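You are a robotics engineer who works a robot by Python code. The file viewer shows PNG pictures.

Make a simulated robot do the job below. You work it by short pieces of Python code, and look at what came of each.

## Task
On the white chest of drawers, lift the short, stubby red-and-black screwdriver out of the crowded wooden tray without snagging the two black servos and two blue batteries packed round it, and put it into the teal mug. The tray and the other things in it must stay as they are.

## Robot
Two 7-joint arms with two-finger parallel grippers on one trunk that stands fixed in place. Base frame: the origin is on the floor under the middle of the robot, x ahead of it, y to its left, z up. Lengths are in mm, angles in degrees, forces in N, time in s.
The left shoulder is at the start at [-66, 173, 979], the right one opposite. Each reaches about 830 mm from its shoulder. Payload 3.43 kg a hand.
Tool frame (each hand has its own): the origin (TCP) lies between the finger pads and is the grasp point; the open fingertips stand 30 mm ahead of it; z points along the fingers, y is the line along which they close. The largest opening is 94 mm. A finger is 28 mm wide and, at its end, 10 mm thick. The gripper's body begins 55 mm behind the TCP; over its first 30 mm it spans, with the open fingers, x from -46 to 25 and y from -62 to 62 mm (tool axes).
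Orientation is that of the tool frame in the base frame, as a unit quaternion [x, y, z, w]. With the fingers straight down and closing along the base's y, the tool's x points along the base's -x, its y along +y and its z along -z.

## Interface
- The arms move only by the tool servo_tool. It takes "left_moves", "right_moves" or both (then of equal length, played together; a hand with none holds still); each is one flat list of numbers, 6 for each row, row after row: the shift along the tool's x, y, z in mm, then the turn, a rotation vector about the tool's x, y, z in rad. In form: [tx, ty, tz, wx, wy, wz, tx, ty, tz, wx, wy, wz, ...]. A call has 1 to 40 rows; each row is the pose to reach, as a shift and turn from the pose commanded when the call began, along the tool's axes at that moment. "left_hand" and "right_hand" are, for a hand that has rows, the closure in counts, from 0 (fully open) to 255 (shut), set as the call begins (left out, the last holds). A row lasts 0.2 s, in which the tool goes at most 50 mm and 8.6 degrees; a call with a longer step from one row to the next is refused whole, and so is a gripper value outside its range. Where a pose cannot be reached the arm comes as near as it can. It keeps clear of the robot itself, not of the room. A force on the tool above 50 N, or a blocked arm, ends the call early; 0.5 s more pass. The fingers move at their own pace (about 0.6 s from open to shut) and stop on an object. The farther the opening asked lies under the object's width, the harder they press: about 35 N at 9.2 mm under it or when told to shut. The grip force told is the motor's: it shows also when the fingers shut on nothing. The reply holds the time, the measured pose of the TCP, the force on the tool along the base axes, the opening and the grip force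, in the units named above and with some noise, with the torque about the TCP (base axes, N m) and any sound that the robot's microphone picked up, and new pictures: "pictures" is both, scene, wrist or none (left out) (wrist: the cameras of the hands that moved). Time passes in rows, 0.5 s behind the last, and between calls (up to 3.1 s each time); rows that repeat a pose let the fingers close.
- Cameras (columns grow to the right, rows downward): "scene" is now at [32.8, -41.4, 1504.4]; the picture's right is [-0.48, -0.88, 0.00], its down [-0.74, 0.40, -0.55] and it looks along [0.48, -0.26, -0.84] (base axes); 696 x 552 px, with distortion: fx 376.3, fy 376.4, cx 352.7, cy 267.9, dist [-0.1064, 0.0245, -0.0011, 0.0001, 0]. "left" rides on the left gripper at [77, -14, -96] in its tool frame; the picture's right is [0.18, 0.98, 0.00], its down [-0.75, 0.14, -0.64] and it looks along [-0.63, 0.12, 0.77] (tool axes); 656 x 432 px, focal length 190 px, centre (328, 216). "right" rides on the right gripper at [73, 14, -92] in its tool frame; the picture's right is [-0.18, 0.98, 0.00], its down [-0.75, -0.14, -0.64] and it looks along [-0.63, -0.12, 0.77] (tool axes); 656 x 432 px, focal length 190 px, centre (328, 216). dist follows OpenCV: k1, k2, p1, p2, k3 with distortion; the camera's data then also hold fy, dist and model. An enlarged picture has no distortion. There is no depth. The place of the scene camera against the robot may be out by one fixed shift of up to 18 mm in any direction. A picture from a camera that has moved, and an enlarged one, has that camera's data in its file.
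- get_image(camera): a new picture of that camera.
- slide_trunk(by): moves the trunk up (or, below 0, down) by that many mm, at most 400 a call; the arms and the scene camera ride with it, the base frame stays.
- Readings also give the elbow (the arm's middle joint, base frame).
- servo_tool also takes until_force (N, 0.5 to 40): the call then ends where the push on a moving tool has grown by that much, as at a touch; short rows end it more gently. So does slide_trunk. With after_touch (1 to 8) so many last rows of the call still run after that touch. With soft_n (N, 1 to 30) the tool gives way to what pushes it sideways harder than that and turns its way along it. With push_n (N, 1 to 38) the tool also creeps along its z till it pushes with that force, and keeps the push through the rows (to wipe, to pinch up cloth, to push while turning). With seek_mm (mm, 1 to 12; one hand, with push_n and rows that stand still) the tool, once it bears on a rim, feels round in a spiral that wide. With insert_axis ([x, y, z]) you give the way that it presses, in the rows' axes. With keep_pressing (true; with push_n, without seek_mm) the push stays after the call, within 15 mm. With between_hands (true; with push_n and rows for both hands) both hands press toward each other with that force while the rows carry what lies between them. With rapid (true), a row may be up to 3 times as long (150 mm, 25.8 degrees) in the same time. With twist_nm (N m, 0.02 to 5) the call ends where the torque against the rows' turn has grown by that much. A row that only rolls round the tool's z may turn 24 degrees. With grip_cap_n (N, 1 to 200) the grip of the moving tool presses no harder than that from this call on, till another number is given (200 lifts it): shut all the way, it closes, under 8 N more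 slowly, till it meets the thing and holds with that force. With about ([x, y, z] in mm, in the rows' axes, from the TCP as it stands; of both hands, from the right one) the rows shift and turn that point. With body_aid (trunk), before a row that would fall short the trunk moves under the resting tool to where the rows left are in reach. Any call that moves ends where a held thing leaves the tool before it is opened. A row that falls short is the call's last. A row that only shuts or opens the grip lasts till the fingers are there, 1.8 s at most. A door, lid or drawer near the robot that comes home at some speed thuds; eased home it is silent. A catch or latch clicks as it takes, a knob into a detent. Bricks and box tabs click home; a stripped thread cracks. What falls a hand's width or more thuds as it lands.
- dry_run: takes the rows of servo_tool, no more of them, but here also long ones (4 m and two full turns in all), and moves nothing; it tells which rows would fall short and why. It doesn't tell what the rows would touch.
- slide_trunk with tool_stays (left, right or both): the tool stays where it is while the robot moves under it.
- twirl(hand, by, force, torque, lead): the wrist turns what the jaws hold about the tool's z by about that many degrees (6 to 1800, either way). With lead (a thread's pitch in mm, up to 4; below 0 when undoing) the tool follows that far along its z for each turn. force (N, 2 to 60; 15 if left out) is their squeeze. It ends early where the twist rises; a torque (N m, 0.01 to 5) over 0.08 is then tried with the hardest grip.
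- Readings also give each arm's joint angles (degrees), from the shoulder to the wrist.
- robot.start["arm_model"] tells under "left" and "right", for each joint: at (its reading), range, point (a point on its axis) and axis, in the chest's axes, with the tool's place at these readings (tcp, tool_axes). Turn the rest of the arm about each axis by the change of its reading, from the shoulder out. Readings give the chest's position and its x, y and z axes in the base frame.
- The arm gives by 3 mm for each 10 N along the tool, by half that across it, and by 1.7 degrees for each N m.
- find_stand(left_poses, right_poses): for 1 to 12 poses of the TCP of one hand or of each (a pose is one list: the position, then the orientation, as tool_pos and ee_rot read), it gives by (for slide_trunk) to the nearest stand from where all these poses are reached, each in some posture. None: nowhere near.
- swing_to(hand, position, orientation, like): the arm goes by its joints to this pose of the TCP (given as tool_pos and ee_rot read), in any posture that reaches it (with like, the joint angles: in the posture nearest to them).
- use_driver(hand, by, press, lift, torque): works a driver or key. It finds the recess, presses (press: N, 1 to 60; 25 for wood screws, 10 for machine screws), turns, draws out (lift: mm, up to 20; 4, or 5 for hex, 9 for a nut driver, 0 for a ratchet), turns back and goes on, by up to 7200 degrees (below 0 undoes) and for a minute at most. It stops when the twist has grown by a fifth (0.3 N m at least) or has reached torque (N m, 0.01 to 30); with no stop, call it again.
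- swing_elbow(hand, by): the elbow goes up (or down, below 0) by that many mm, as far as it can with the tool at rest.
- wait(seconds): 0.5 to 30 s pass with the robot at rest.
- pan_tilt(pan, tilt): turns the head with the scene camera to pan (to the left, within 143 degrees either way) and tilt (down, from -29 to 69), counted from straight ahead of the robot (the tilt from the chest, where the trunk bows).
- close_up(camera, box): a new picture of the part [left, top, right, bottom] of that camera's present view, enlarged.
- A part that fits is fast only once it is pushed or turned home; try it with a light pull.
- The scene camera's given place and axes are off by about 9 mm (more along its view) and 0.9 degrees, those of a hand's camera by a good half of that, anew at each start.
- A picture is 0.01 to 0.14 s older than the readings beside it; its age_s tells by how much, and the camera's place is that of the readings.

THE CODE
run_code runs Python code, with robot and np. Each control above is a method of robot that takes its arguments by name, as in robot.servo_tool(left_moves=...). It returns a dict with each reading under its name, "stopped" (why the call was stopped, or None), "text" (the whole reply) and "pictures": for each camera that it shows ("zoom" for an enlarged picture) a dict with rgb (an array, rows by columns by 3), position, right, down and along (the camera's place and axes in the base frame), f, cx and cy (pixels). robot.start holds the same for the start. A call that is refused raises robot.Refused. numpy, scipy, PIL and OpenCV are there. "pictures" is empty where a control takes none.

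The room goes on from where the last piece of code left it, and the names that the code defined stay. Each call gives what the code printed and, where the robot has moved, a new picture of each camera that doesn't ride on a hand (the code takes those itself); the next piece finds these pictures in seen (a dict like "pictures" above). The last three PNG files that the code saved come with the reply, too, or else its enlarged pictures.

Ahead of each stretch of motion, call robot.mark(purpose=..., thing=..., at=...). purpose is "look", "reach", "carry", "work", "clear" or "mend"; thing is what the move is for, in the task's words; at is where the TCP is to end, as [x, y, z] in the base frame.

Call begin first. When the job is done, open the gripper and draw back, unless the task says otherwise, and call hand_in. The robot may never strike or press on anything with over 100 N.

Request:
begin()

```text
The code runs in /workdir/runs/start0.
time: 0.0
left_tool_pos: [297.2, -3.1, 1186.7]
left_ee_rot: [0.0, 1.0, 0.0, 0.0]
left_ft_force: [0.1, 0.5, 0.1]
left_ft_torque: [-0.01, 0.01, -0.02]
left_opening: 93.9
left_gripper_force: 0.1
left_joint angles: [-57.2, 22.0, -15.2, 57.7, -16.0, 107.1, 37.2]
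left_elbow: [73.7, 156.7, 1272.4]
right_tool_pos: [317.6, -289.9, 1108.3]
right_ee_rot: [0.001, 1.0, 0.0, 0.0]
right_ft_force: [-0.9, 0.1, 0.3]
right_ft_torque: [-0.01, 0.02, -0.01]
right_opening: 94.0
right_gripper_force: 0.0
right_joint angles: [8.9, 0.5, 13.5, 79.6, -20.6, 91.6, 0.9]
right_elbow: [19.8, -281.2, 1272.6]
trunk travel left (down, up): [-257.0, 78.0]
chest position: [-95.3, 0.7, 983.8]
chest axes: [[0.9872, -0.0002, -0.1593], [0.0002, 1.0, 0.0], [0.1593, 0.0, 0.9872]]
head pan, tilt: [-28.4, 56.8]
at 0 s; pictures: scene
```

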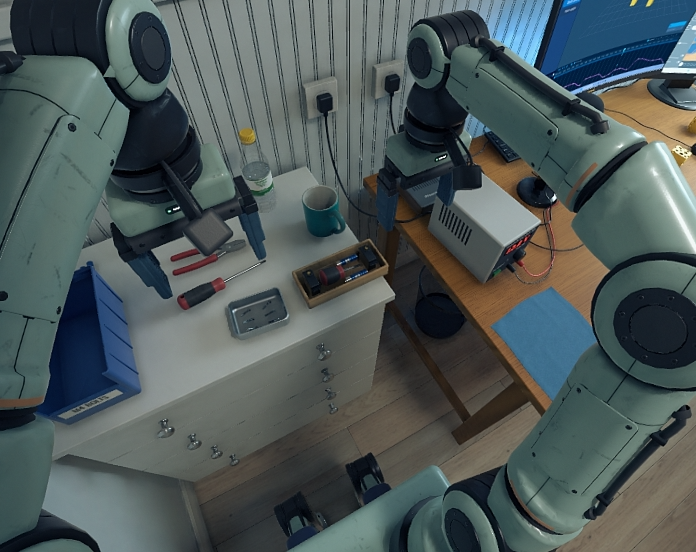

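```python
from PIL import Image
import cv2, json
def save(p,name,scale=1):
    im=Image.fromarray(np.array(p['rgb']).astype(np.uint8))
    if scale!=1: im=im.resize((int(im.width*scale),int(im.height*scale)),Image.LANCZOS)
    im.save(name)
def meta(p): return {k:v for k,v in p.items() if k!='rgb'}
print(robot.start.keys())
s0=robot.start['pictures']['scene']; print(meta(s0))
z=robot.close_up(camera='scene',box=[280,215,400,325])
z0=z['pictures']['zoom']; print(meta(z0), z0['rgb'].shape); save(z0,'z0.png')
r=robot.get_image(camera='right'); r0=r['pictures']['right']; print(meta(r0)); save(r0,'r0.png',2)
l=robot.get_image(camera='left'); l0=l['pictures']['left']; print(meta(l0)); save(l0,'l0.png',2)
print(robot.start['arm_model'])
```

```text
dict_keys(['stopped', 'text', 'time', 'left_tool_pos', 'left_ee_rot', 'left_ft_force', 'left_ft_torque', 'left_opening', 'left_gripper_force', 'left_joint angles', 'left_elbow', 'right_tool_pos', 'right_ee_rot', 'right_ft_force', 'right_ft_torque', 'right_opening', 'right_gripper_force', 'right_joint angles', 'right_elbow', 'trunk travel left (down, up)', 'chest position', 'chest axes', 'head pan, tilt', 'pictures', 'arm_model'])
{'position': array([  32.8,  -41.4, 1504.4]), 'right': array([-0.4757, -0.8796,  0.    ]), 'down': array([-0.7361,  0.3981, -0.5475]), 'along': array([ 0.4815, -0.2604, -0.8368]), 'f': 376.3, 'cx': 352.7, 'cy': 267.9, 'fy': 376.4, 'dist': array([-1.064e-01,  2.450e-02, -1.100e-03,  1.000e-04,  0.000e+00]), 'model': 'radial', 'age_s': 0.119}
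{'position': array([  32.8,  -41.4, 1504.4]), 'right': array([-0.4757, -0.8796,  0.    ]), 'down': array([-0.7361,  0.3981, -0.5475]), 'along': array([ 0.4815, -0.2604, -0.8368]), 'f': 1867.9, 'cx': 411.7, 'cy': 263.8, 'age_s': 0.119} (549, 696, 3)
{'position': array([ 245. , -276.4, 1200.2]), 'right': array([1.837e-01, 9.830e-01, 1.000e-04]), 'down': array([ 0.7528, -0.1406,  0.6431]), 'along': array([ 0.6321, -0.118 , -0.7659]), 'f': 190.3, 'cx': 328.0, 'cy': 216.0, 'age_s': 0.126}
{'position': array([ 220.8,  -16.1, 1283. ]), 'right': array([-0.183 ,  0.9831, -0.002 ]), 'down': array([0.7536, 0.1416, 0.6419]), 'along': array([ 0.6314,  0.1159, -0.7668]), 'f': 190.3, 'cx': 328.0, 'cy': 216.0, 'age_s': 0.123}
{'left': {'at': [-57.23, 22.01, -15.19, 57.71, -16.0, 107.14, 37.24], 'range': [[-129.0, 129.0], [-84.0, 118.0], [-147.0, 147.0], [2.0, 147.0], [-164.0, 164.0], [-115.0, 115.0], [-172.0, 172.0]], 'point': [[30.0, 119.2, -148.5], [30.0, 173.4, 0.0], [49.6, 175.6, 94.7], [120.4, 155.7, 311.0], [180.2, 114.6, 382.2], [322.6, -2.4, 465.7], [333.8, -2.4, 396.6]], 'axis': [[0.0, 0.3429, 0.9394], [0.8409, 0.5084, -0.1856], [-0.2028, -0.0219, -0.979], [0.6801, 0.7162, -0.1569], [-0.704, 0.578, -0.4128], [0.5973, 0.7962, 0.0964], [-0.1599, 0.0004, 0.9871]], 'slides': [False, False, False, False, False, False, False], 'tcp': [355.4, -2.5, 263.3], 'tool_axes': [[-0.9871, -0.0003, -0.1599], [-0.0002, 1.0, -0.0004], [0.1599, -0.0004, -0.9871]]}, 'right': {'at': [8.93, 0.53, 13.51, 79.61, -20.62, 91.64, 0.85], 'range': [[-129.0, 129.0], [-84.0, 118.0], [-147.0, 147.0], [2.0, 147.0], [-164.0, 164.0], [-115.0, 115.0], [-172.0, 172.0]], 'point': [[30.0, -119.2, -148.5], [30.0, -173.4, 0.0], [30.9, -206.7, 90.8], [68.3, -281.7, 303.4], [155.8, -292.8, 353.9], [354.5, -289.8, 392.0],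 [365.7, -289.8, 322.9]], 'axis': [[0.0, 0.3429, -0.9394], [0.1553, 0.928, 0.3387], [0.0091, -0.3442, 0.9389], [-0.0798, 0.9356, 0.3438], [0.9821, 0.0146, 0.188], [-0.0145, 0.9999, -0.0021], [0.1597, 0.0002, -0.9872]], 'slides': [False, False, False, False, False, False, False], 'tcp': [387.3, -289.8, 189.6], 'tool_axes': [[-0.9872, 0.0003, -0.1597], [0.0002, 1.0, 0.0002], [0.1597, 0.0002, -0.9872]]}}
at 0 s; pictures: z0.png, r0.png, l0.png
```

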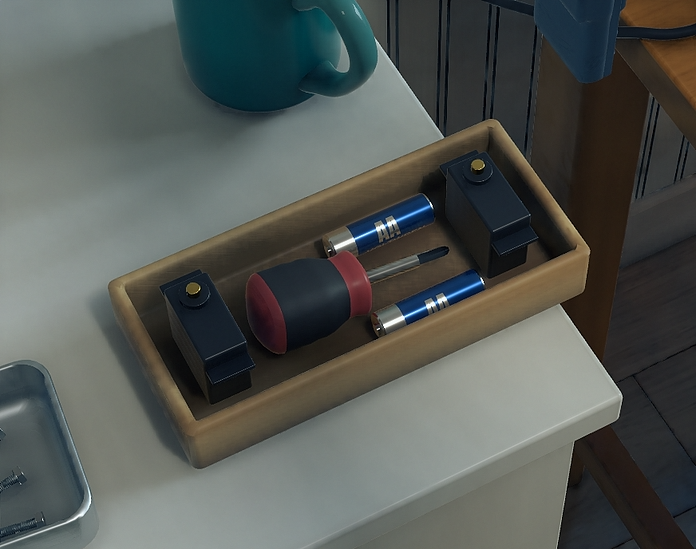

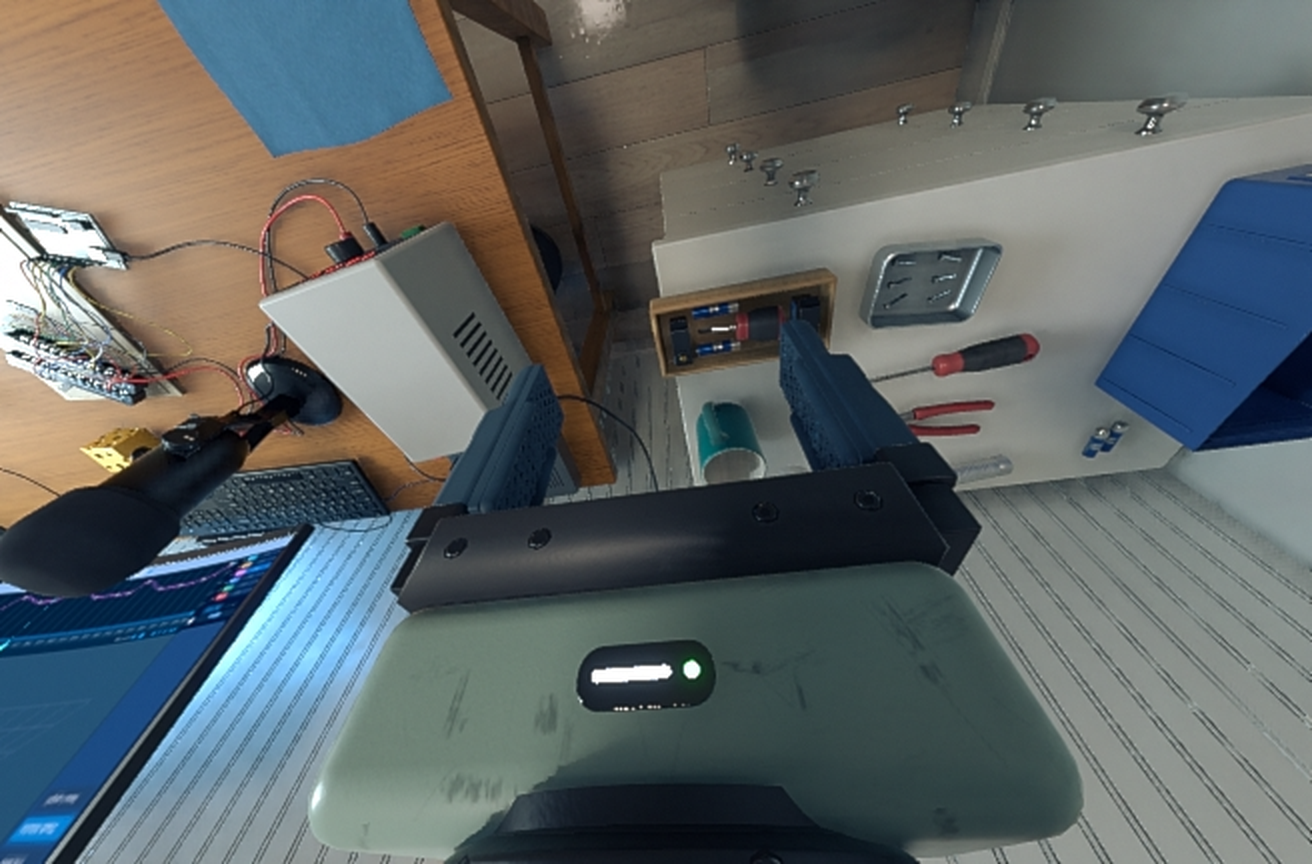

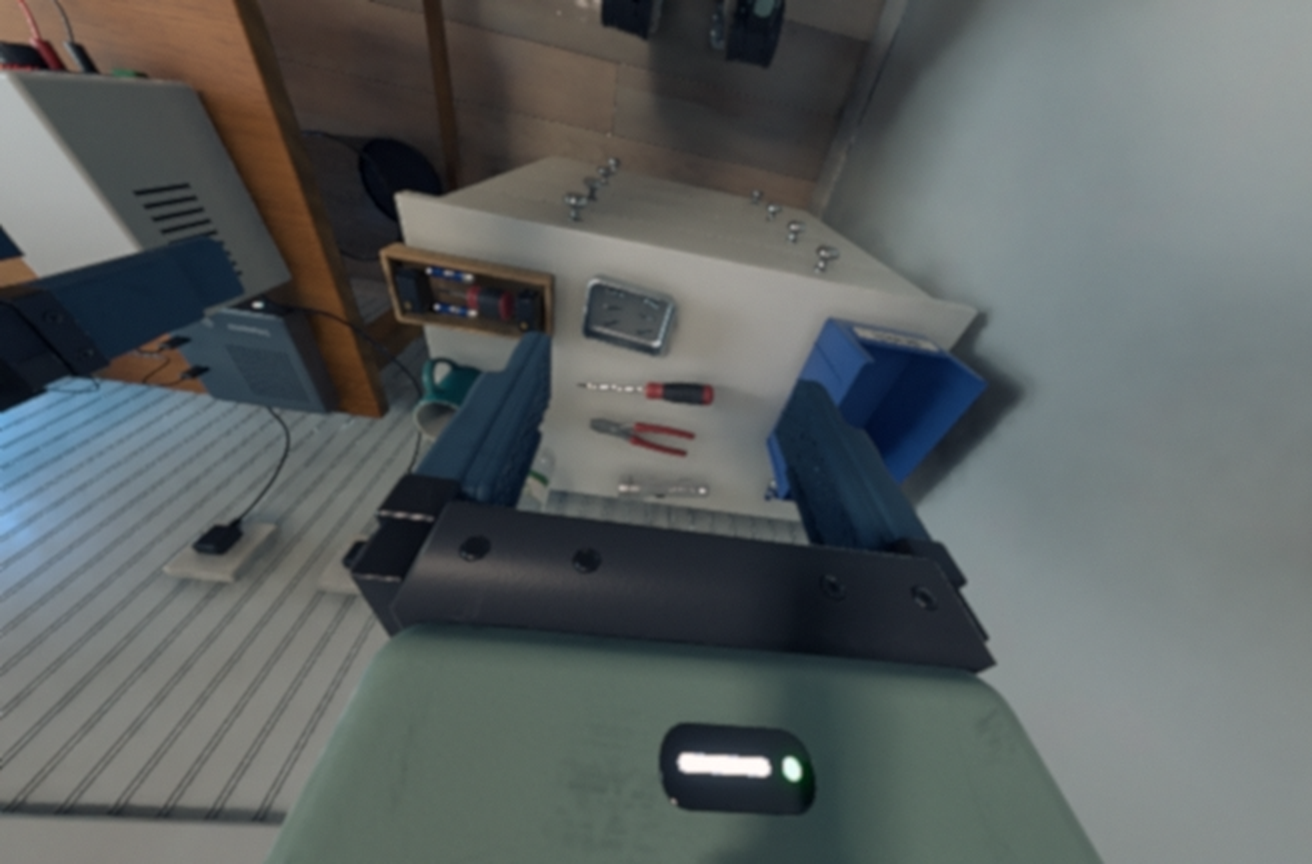

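```python
zr0=robot.close_up(camera='right',box=[315,120,430,200])['pictures']['zoom']; print(meta(zr0), zr0['rgb'].shape); save(zr0,'zr0.png',2)
zl0=robot.close_up(camera='left',box=[180,105,290,180])['pictures']['zoom']; print(meta(zl0), zl0['rgb'].shape); save(zl0,'zl0.png',2)
save(z0,'z0.png',2)
```

```text
{'position': array([ 245. , -276.4, 1200.2]), 'right': array([1.837e-01, 9.830e-01, 1.000e-04]), 'down': array([ 0.7528, -0.1406,  0.6431]), 'along': array([ 0.6321, -0.118 , -0.7659]), 'f': 1027.5, 'cx': 87.7, 'cy': 518.4, 'age_s': 0.126} (432, 656, 3)
{'position': array([ 220.8,  -16.1, 1283. ]), 'right': array([-0.183 ,  0.9831, -0.002 ]), 'down': array([0.7536, 0.1416, 0.6419]), 'along': array([ 0.6314,  0.1159, -0.7668]), 'f': 1096.0, 'cx': 863.7, 'cy': 639.4, 'age_s': 0.123} (432, 656, 3)
at 0 s; pictures: zr0.png, zl0.png, z0.png
```

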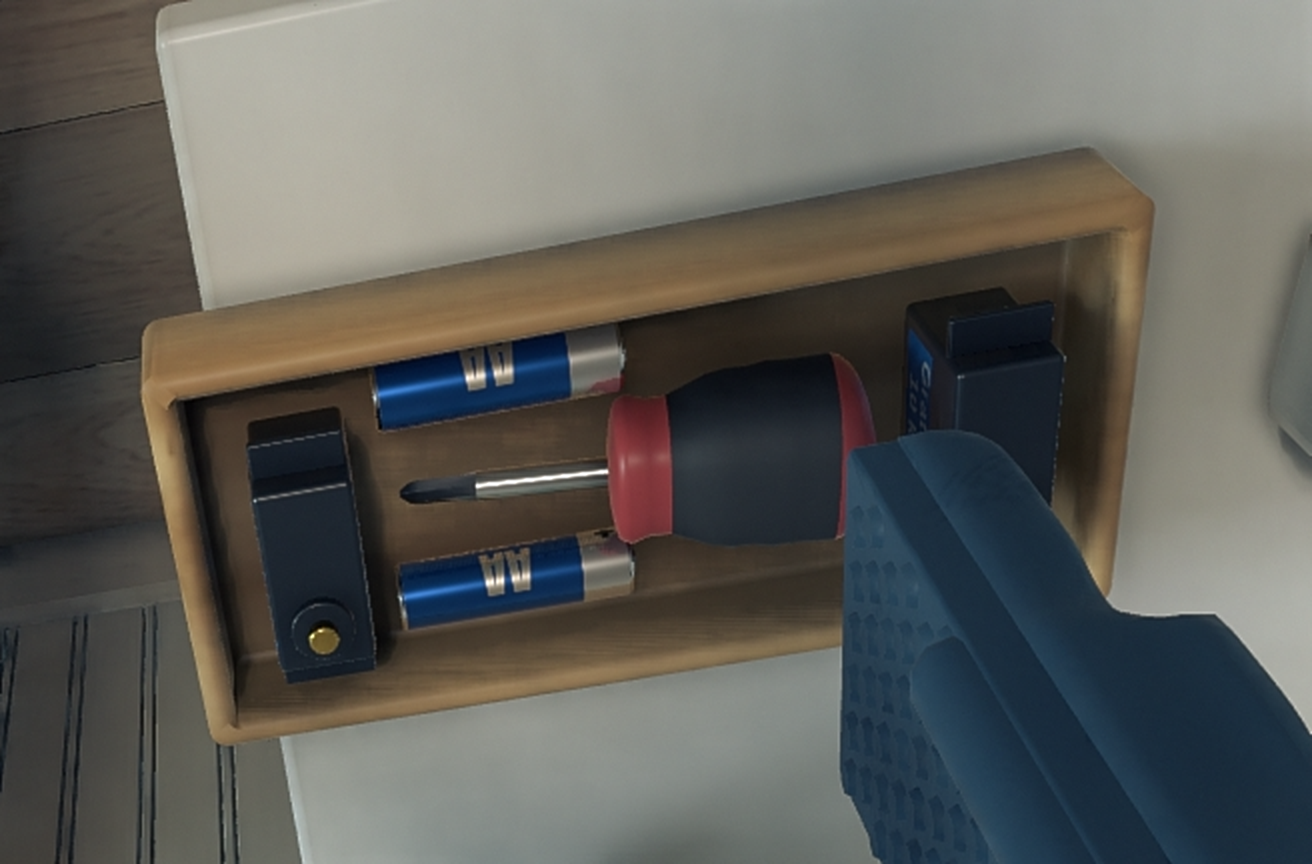

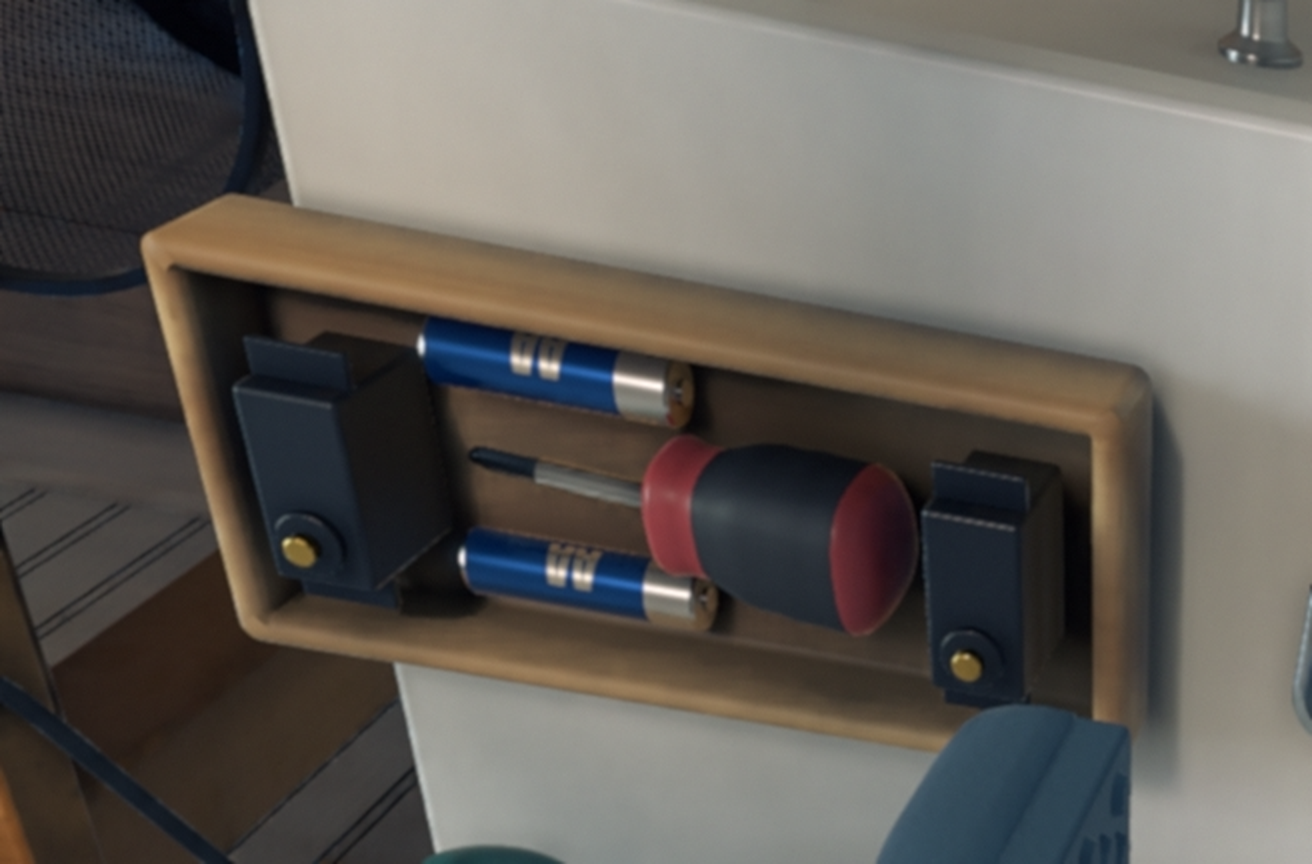

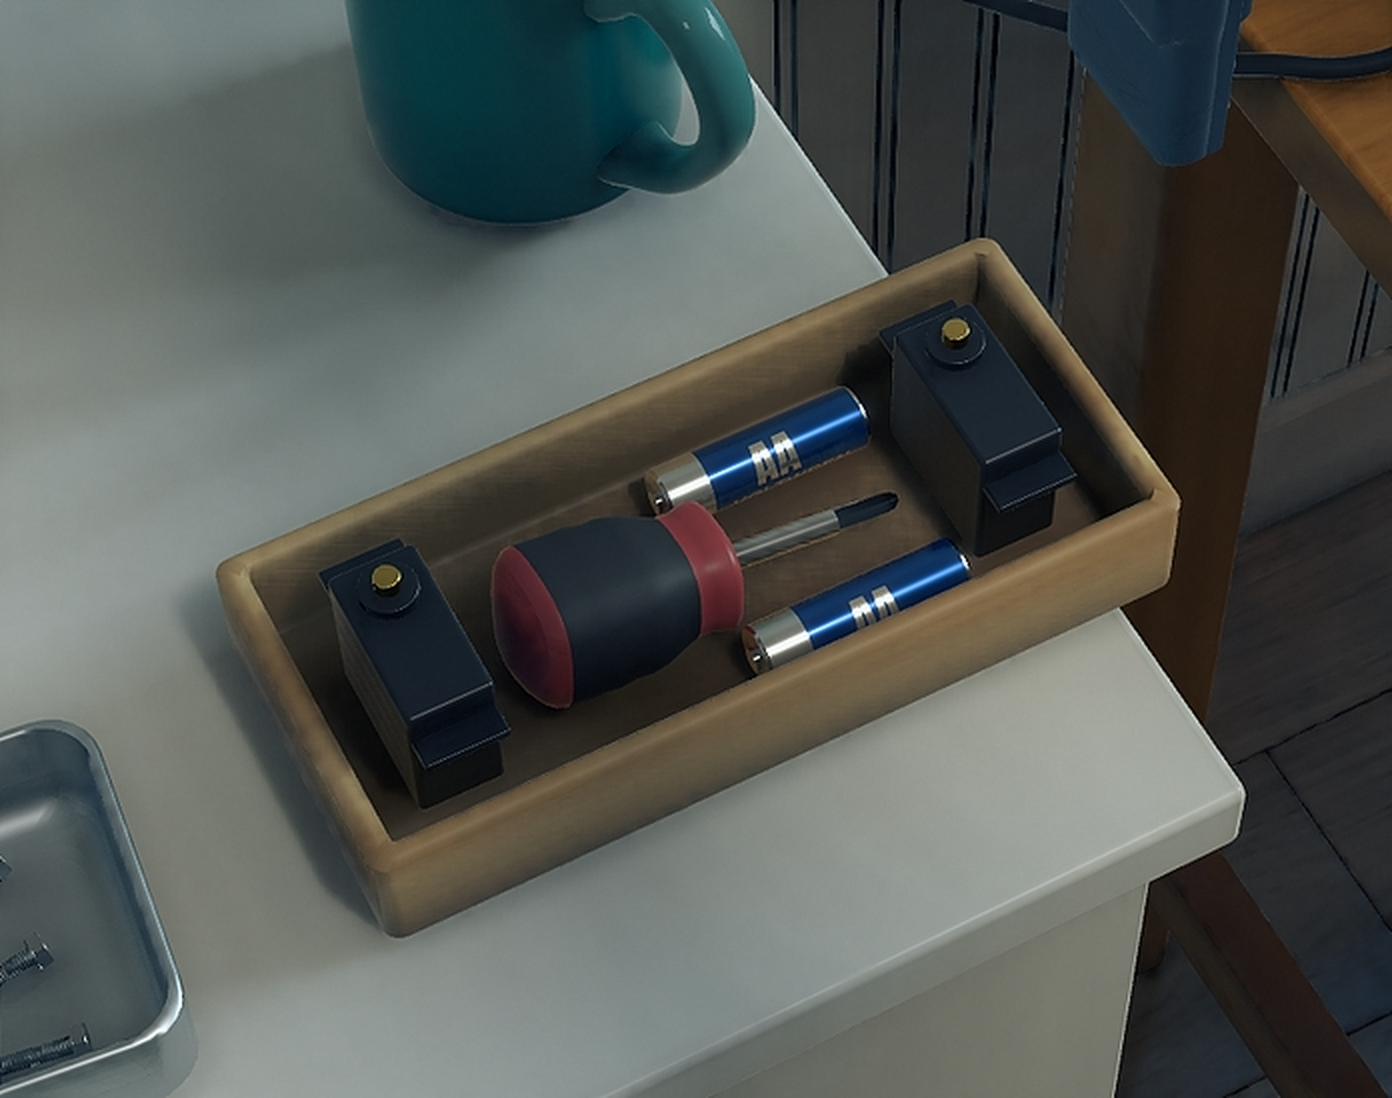

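```python
from scipy.spatial.transform import Rotation as Rot
np.set_printoptions(precision=1,suppress=True)
def ray(p,u,v,s=1):
    u=(u+0.5)/s-0.5; v=(v+0.5)/s-0.5
    d=np.array(p['along'])+(u-p['cx'])/p['f']*np.array(p['right'])+(v-p['cy'])/p['f']*np.array(p['down'])
    return np.array(p['position'],float), d/np.linalg.norm(d)
def tri(rays):
    A=np.zeros((3,3));b=np.zeros(3)
    for o,d in rays:
        M=np.eye(3)-np.outer(d,d);A+=M;b+=M@o
    X=np.linalg.solve(A,b)
    return X,[round(float(np.linalg.norm(np.cross(X-o,d))),1) for o,d in rays]
def onz(p,u,v,z,s=1):
    o,d=ray(p,u,v,s); return o+d*(z-o[2])/d[2]
def proj(p,X,s=1):
    d=np.array(X)-p['position']; w=d@p['along']
    return np.stack([(p['cx']+p['f']*(d@p['right'])/w+0.5)*s-0.5,(p['cy']+p['f']*(d@p['down'])/w+0.5)*s-0.5],-1)
pts={'goldR':[(956,329),(323,641),(297,551)],
'goldL':[(386,576),None,(965,667)],
'tip':[(898,499),(400,492),(469,455)],
'tray_nearR':[(1168,497),(152,390),(152,245)],
'tray_farR':[(986,246),(222,735),(252,630)],
'tray_nearL':[(383,857),(1142,212),(1112,418)],
'tray_farL':[(230,570),None,None],
'servoR_c1':[(1060,431),(253,499),(235,390)],
'servoR_c2':[(986,463),(351,485),(333,404)],
'shaftmark':[(838,518),(476,487),(536,470)],
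'chestcorner':[(1243,790),(162,42),None],
}
cams=[z0,zr0,zl0]
for k,v in pts.items():
    rs=[ray(c,*q,2) for c,q in zip(cams,v) if q]
    if len(rs)>1:
        print(k,*tri(rs), 'hands only:', tri(rs[1:]) if len(rs)==3 else '')
zm=robot.close_up(camera='scene',box=[270,160,380,250])['pictures']['zoom']; save(zm,'zm.png',2)
zmr=robot.close_up(camera='right',box=[315,185,420,255])['pictures']['zoom']; save(zmr,'zmr.png',2)
zml=robot.close_up(camera='left',box=[180,160,285,230])['pictures']['zoom']; save(zml,'zml.png',2)
```

```text
goldR [ 451.8 -289.2  831.9] [11.9, 4.3, 7.9] hands only: (array([ 456.1, -285. ,  823.8]), [0.4, 0.4])
goldL [ 504.7 -174.1  740.2] [6.9, 6.9] hands only: 
tip [ 440.7 -268.8  794.1] [11.8, 3.9, 8.2] hands only: (array([ 445.4, -264.6,  784.6]), [0.3, 0.3])
tray_nearR [ 401.5 -315.3  811.8] [12.1, 4.8, 7.7] hands only: (array([ 404.5, -311.1,  804.3]), [1.0, 1.0])
tray_farR [ 483.1 -315.2  810.7] [12.1, 4.7, 7.6] hands only: (array([ 487.4, -311.1,  803.5]), [0.1, 0.1])
tray_nearL [ 401.8 -125.9  811.5] [10.6, 1.6, 9.6] hands only: (array([ 406.7, -119.2,  797.8]), [1.6, 1.6])
servoR_c1 [ 422.7 -298.9  823.2] [12.1, 4.7, 7.8] hands only: (array([ 426.4, -294.6,  815.7]), [0.4, 0.4])
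servoR_c2 [ 421.7 -279.3  825.3] [12.3, 4.4, 8.4] hands only: (array([ 425.9, -274.9,  816.5]), [1.0, 1.0])
shaftmark [ 439.9 -252.9  798.5] [11.8, 3.7, 8.5] hands only: (array([ 444.9, -248.6,  788.3]), [0.8, 0.8])
chestcorner [ 334.5 -299.4  816.1] [6.0, 6.0] hands only:
at 0 s; pictures: zm.png, zmr.png, zml.png
```

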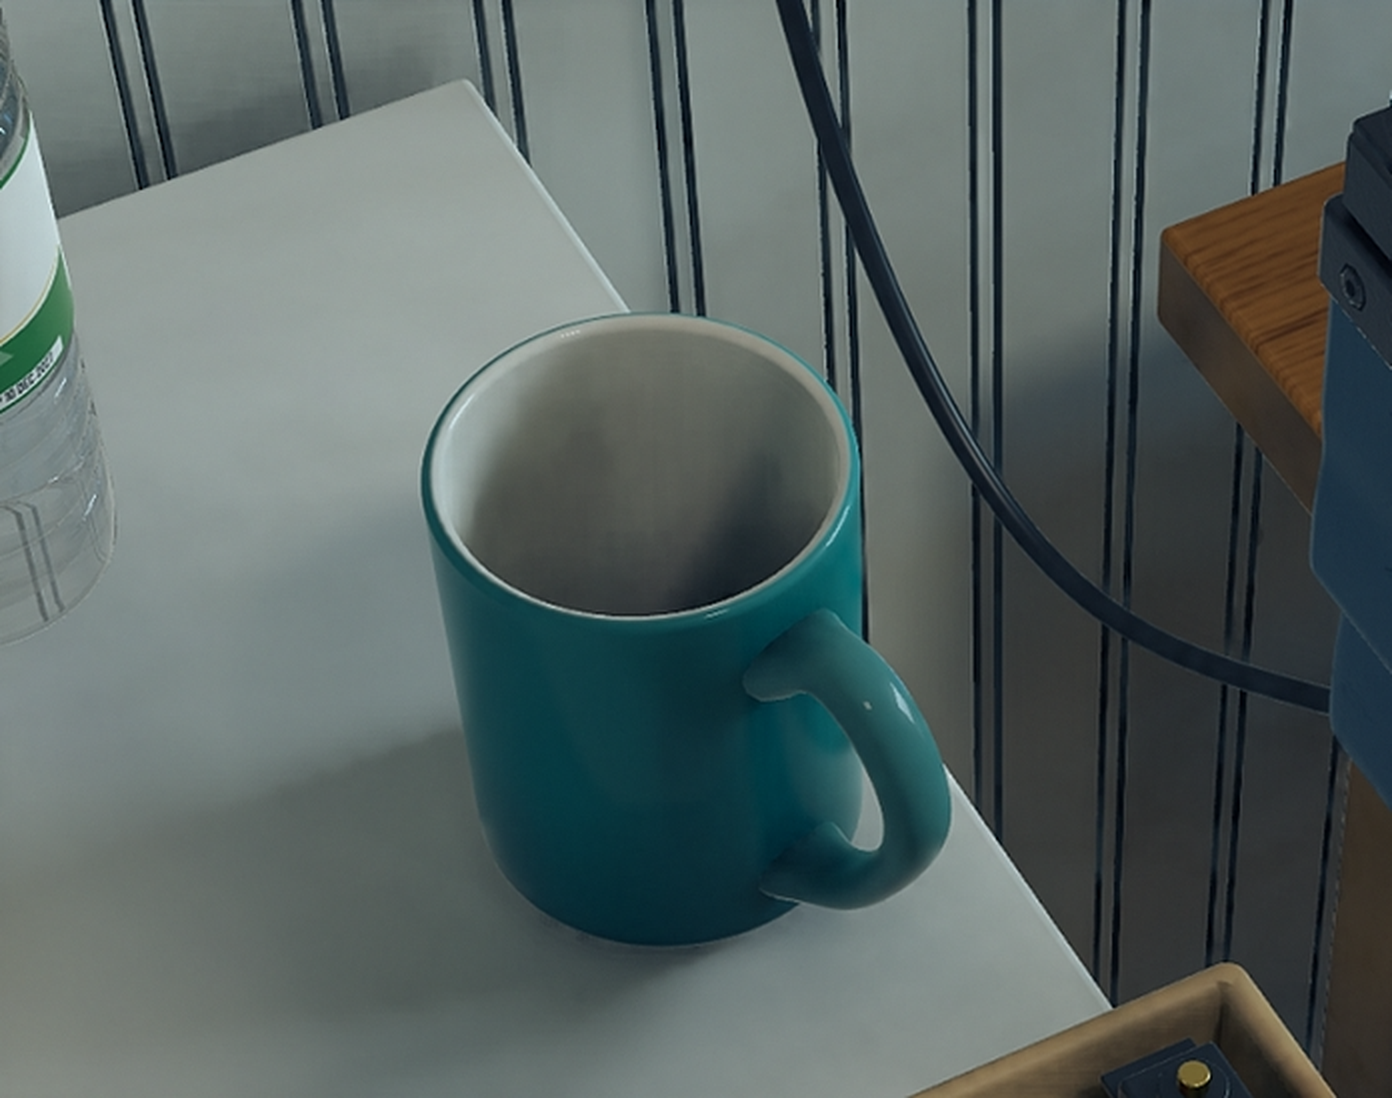

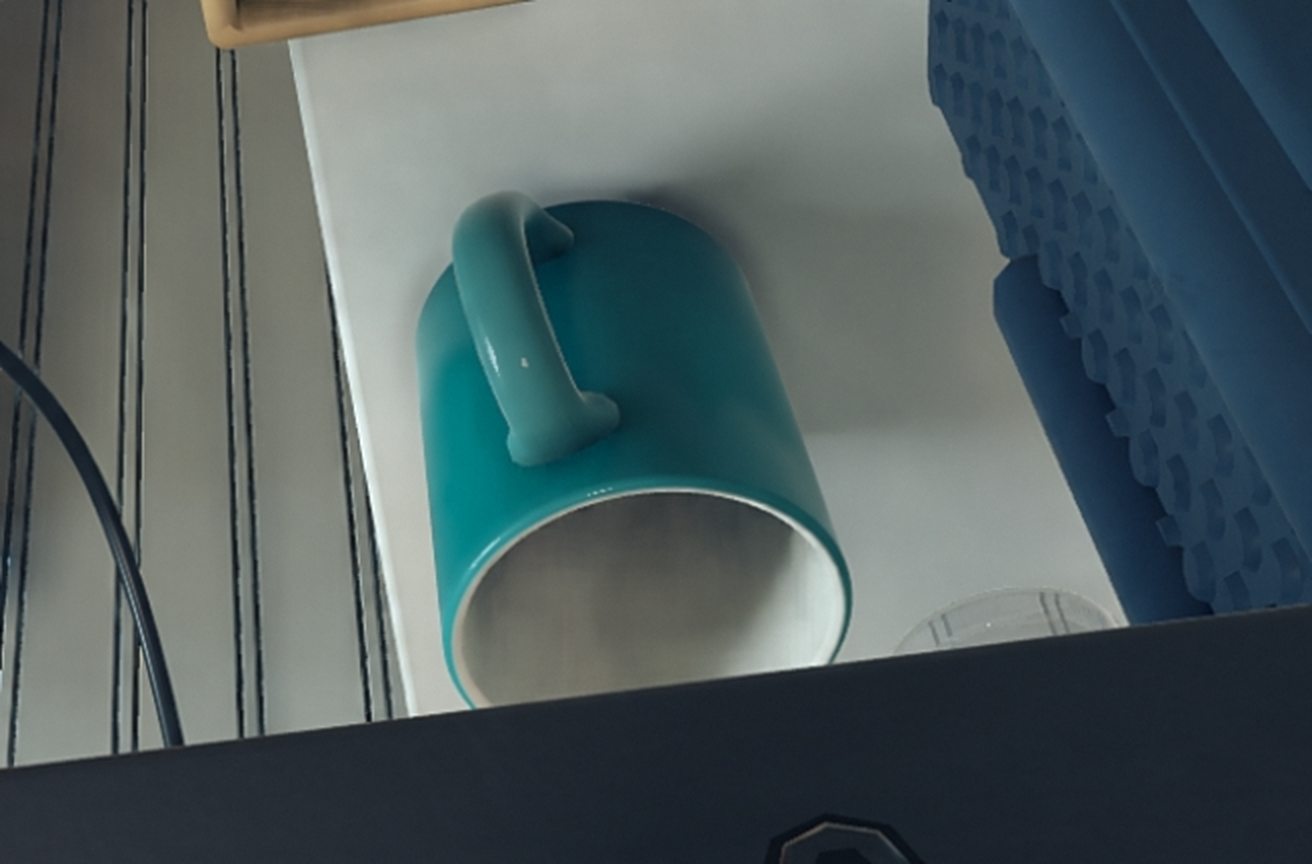

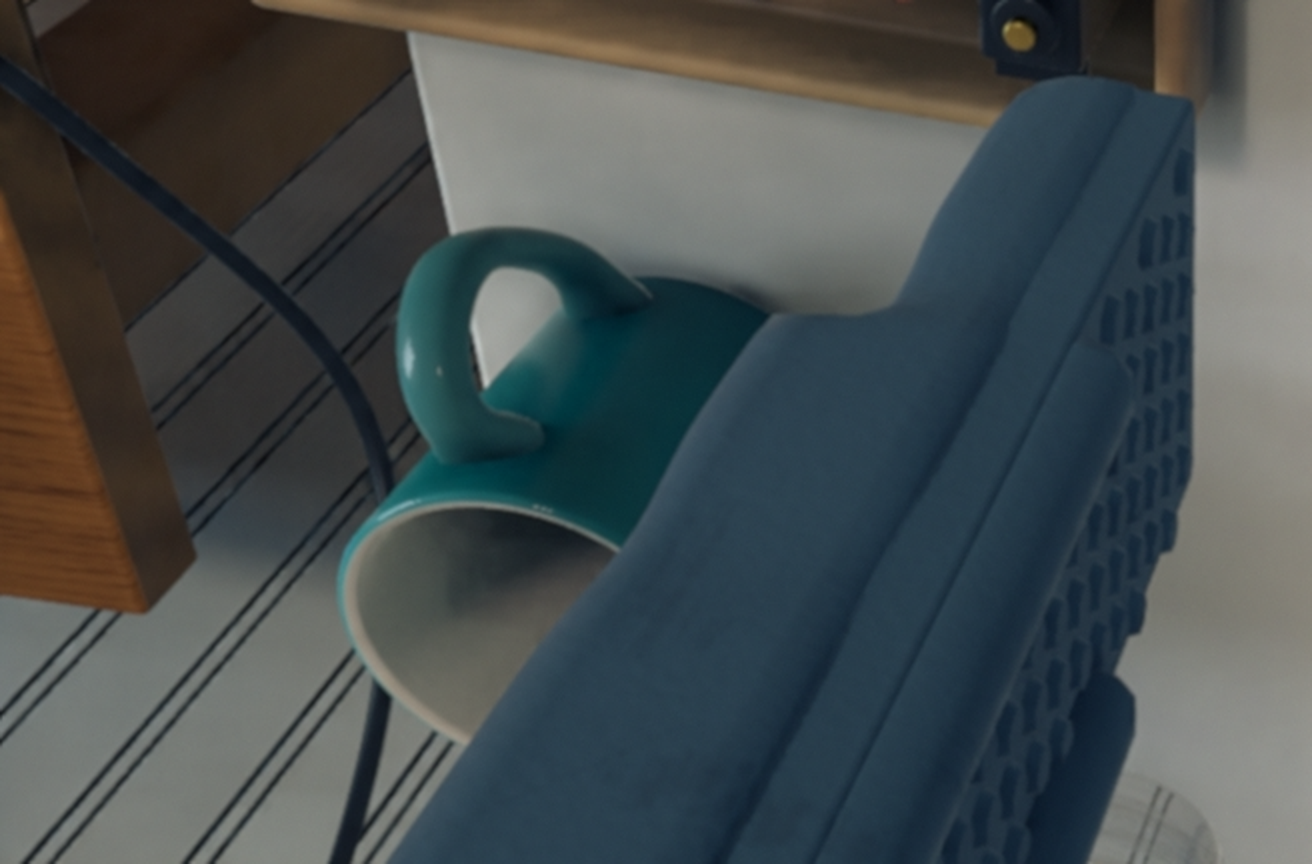

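```python
zf=robot.close_up(camera='scene',box=[360,120,490,240])['pictures']['zoom']; save(zf,'zf.png',2)
zf2=robot.close_up(camera='scene',box=[90,140,290,310])['pictures']['zoom']; save(zf2,'zf2.png',2)
zf3=robot.close_up(camera='left',box=[0,100,150,220])['pictures']['zoom']; save(zf3,'zf3.png',2)
```

```text
at 0 s; pictures: zf.png, zf2.png, zf3.png
```

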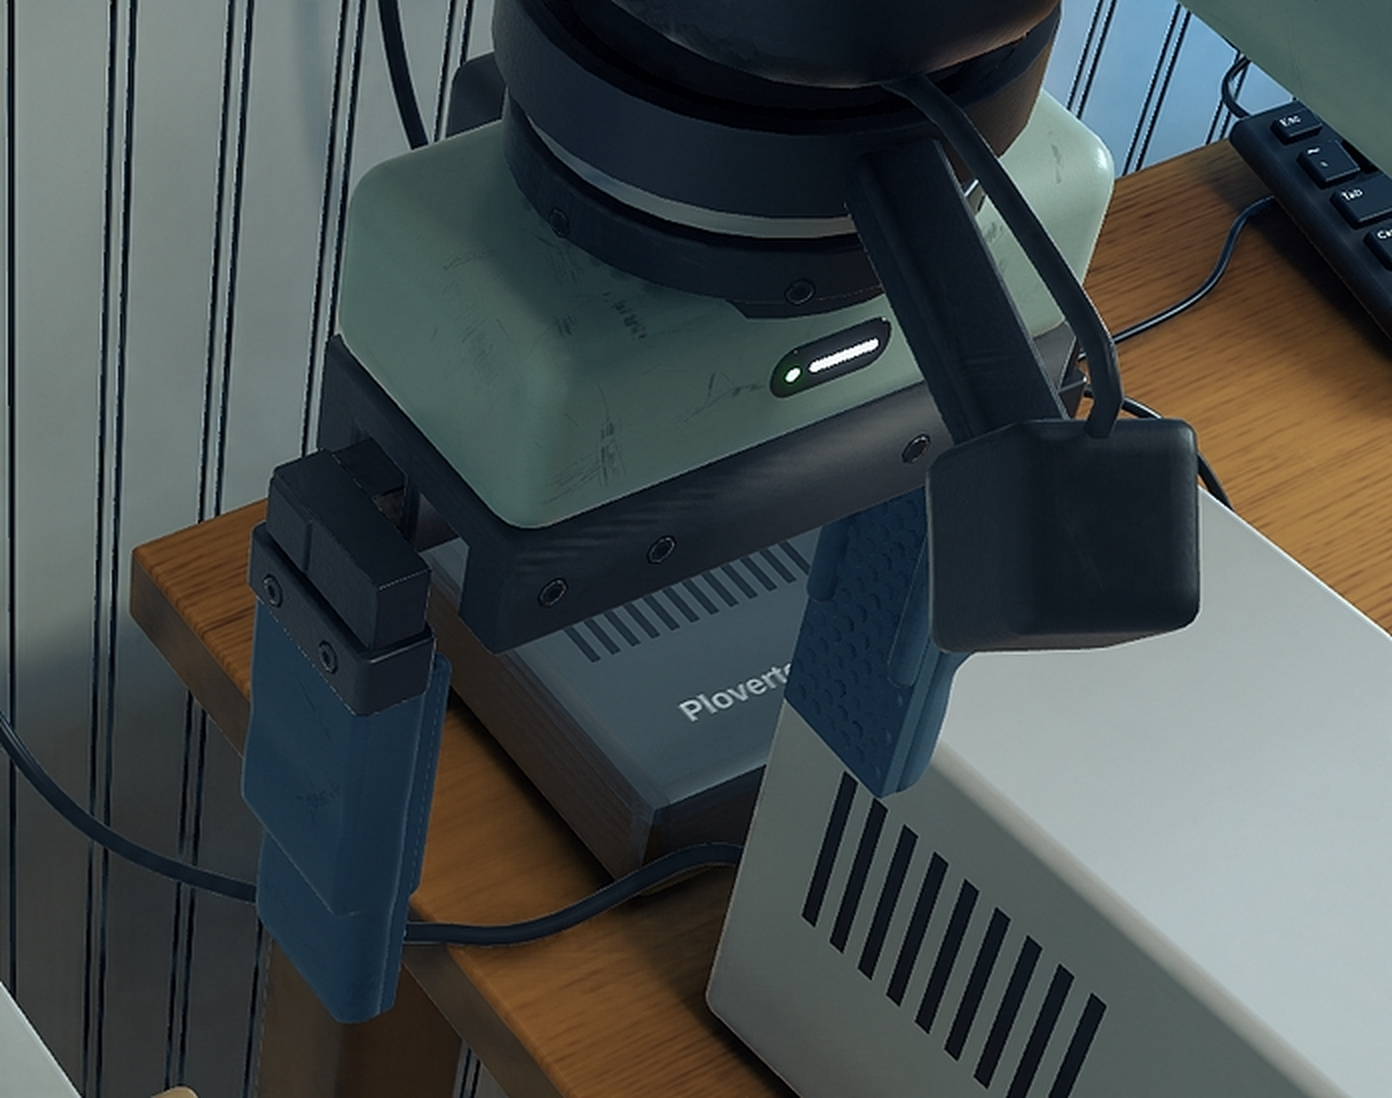

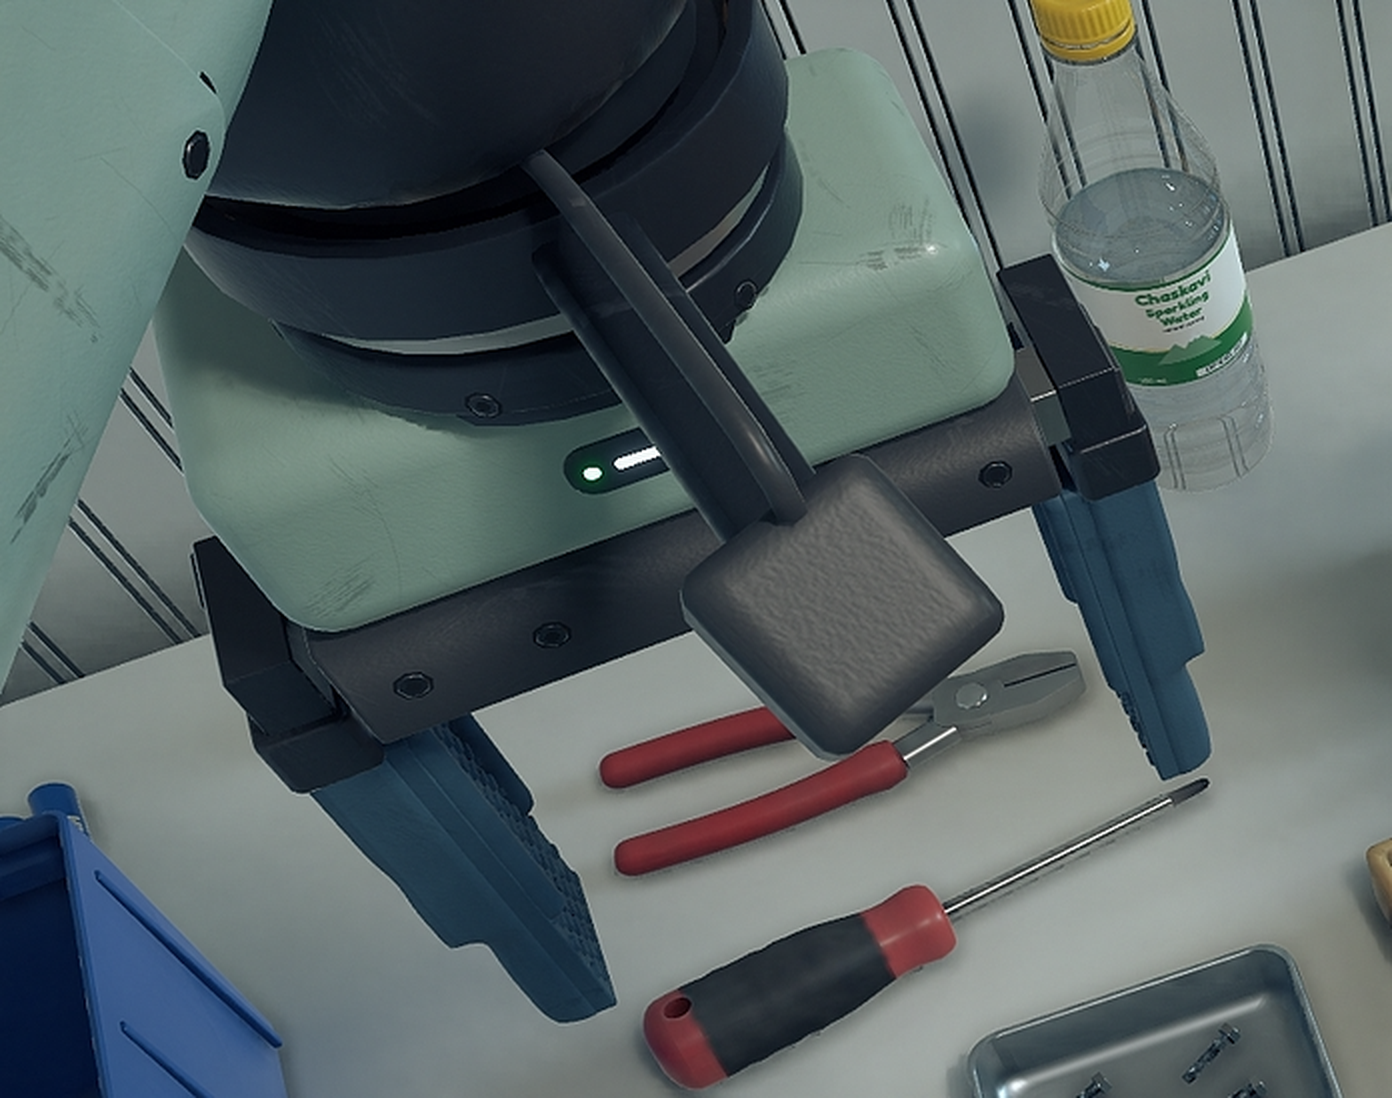

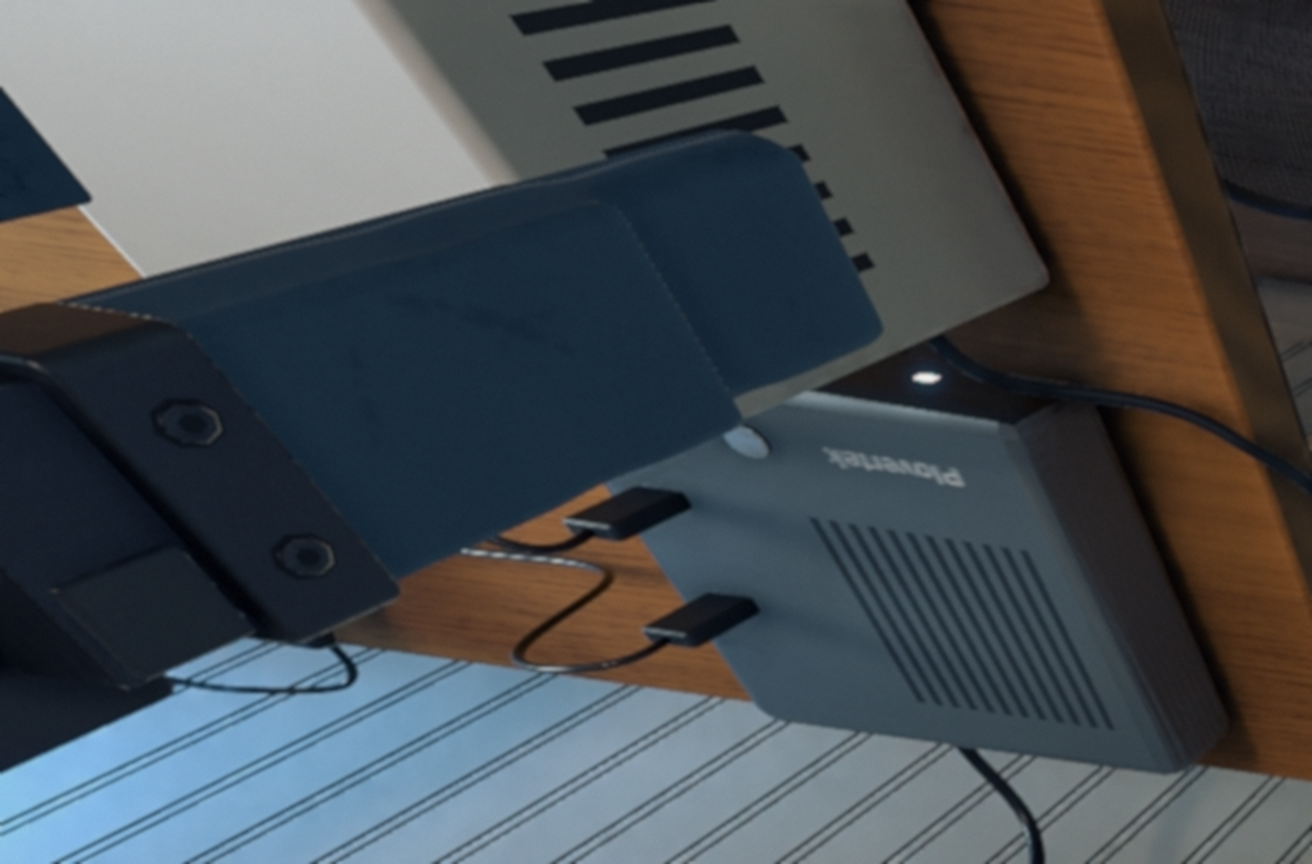

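```python
st=robot.start
def pose(r,h='right'): return np.array(r[h+'_tool_pos'],float), Rot.from_quat(r[h+'_ee_rot']).as_matrix()
def overlay(p,segs,name,s=2,pts=[]):
    im=cv2.resize(np.array(p['rgb']).astype(np.uint8),None,fx=s,fy=s,interpolation=cv2.INTER_CUBIC)
    im=(255*(im/255.)**0.7).astype(np.uint8)
    for L in segs:
        q=proj(p,np.array(L),s)
        cv2.polylines(im,[np.round(q*8).astype(np.int32)],False,(255,255,0),1,cv2.LINE_AA,3)
    for X in pts:
        q=proj(p,X,s); cv2.circle(im,(int(q[0]),int(q[1])),3,(0,255,0),1)
    Image.fromarray(im).save(name)
def fingersegs(P,R,op):
    S=[]
    for sg in(1,-1):
        y=sg*op/2
        L=np.array([[14,y,-40],[14,y,30],[-14,y,30],[-14,y,-40]]); S.append(P+L@R.T)
        L=np.array([[14,y,30],[14,y+sg*10,30],[14,y+sg*10,10],[14,y+sg*15,10],[14,y+sg*15,-40]]); S.append(P+L@R.T)
    return S
fr=robot.close_up(camera='right',box=[200,130,500,290])['pictures']['zoom']
fl=robot.close_up(camera='left',box=[180,130,480,290])['pictures']['zoom']
PR,RR=pose(st); PL,RL=pose(st,'left')
overlay(fr,fingersegs(PR,RR,94),'a.png'); overlay(fl,fingersegs(PL,RL,94),'b.png'); overlay(zf,fingersegs(PR,RR,94),'c.png')
```

```text
at 0 s; pictures: a.png, b.png, c.png
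```

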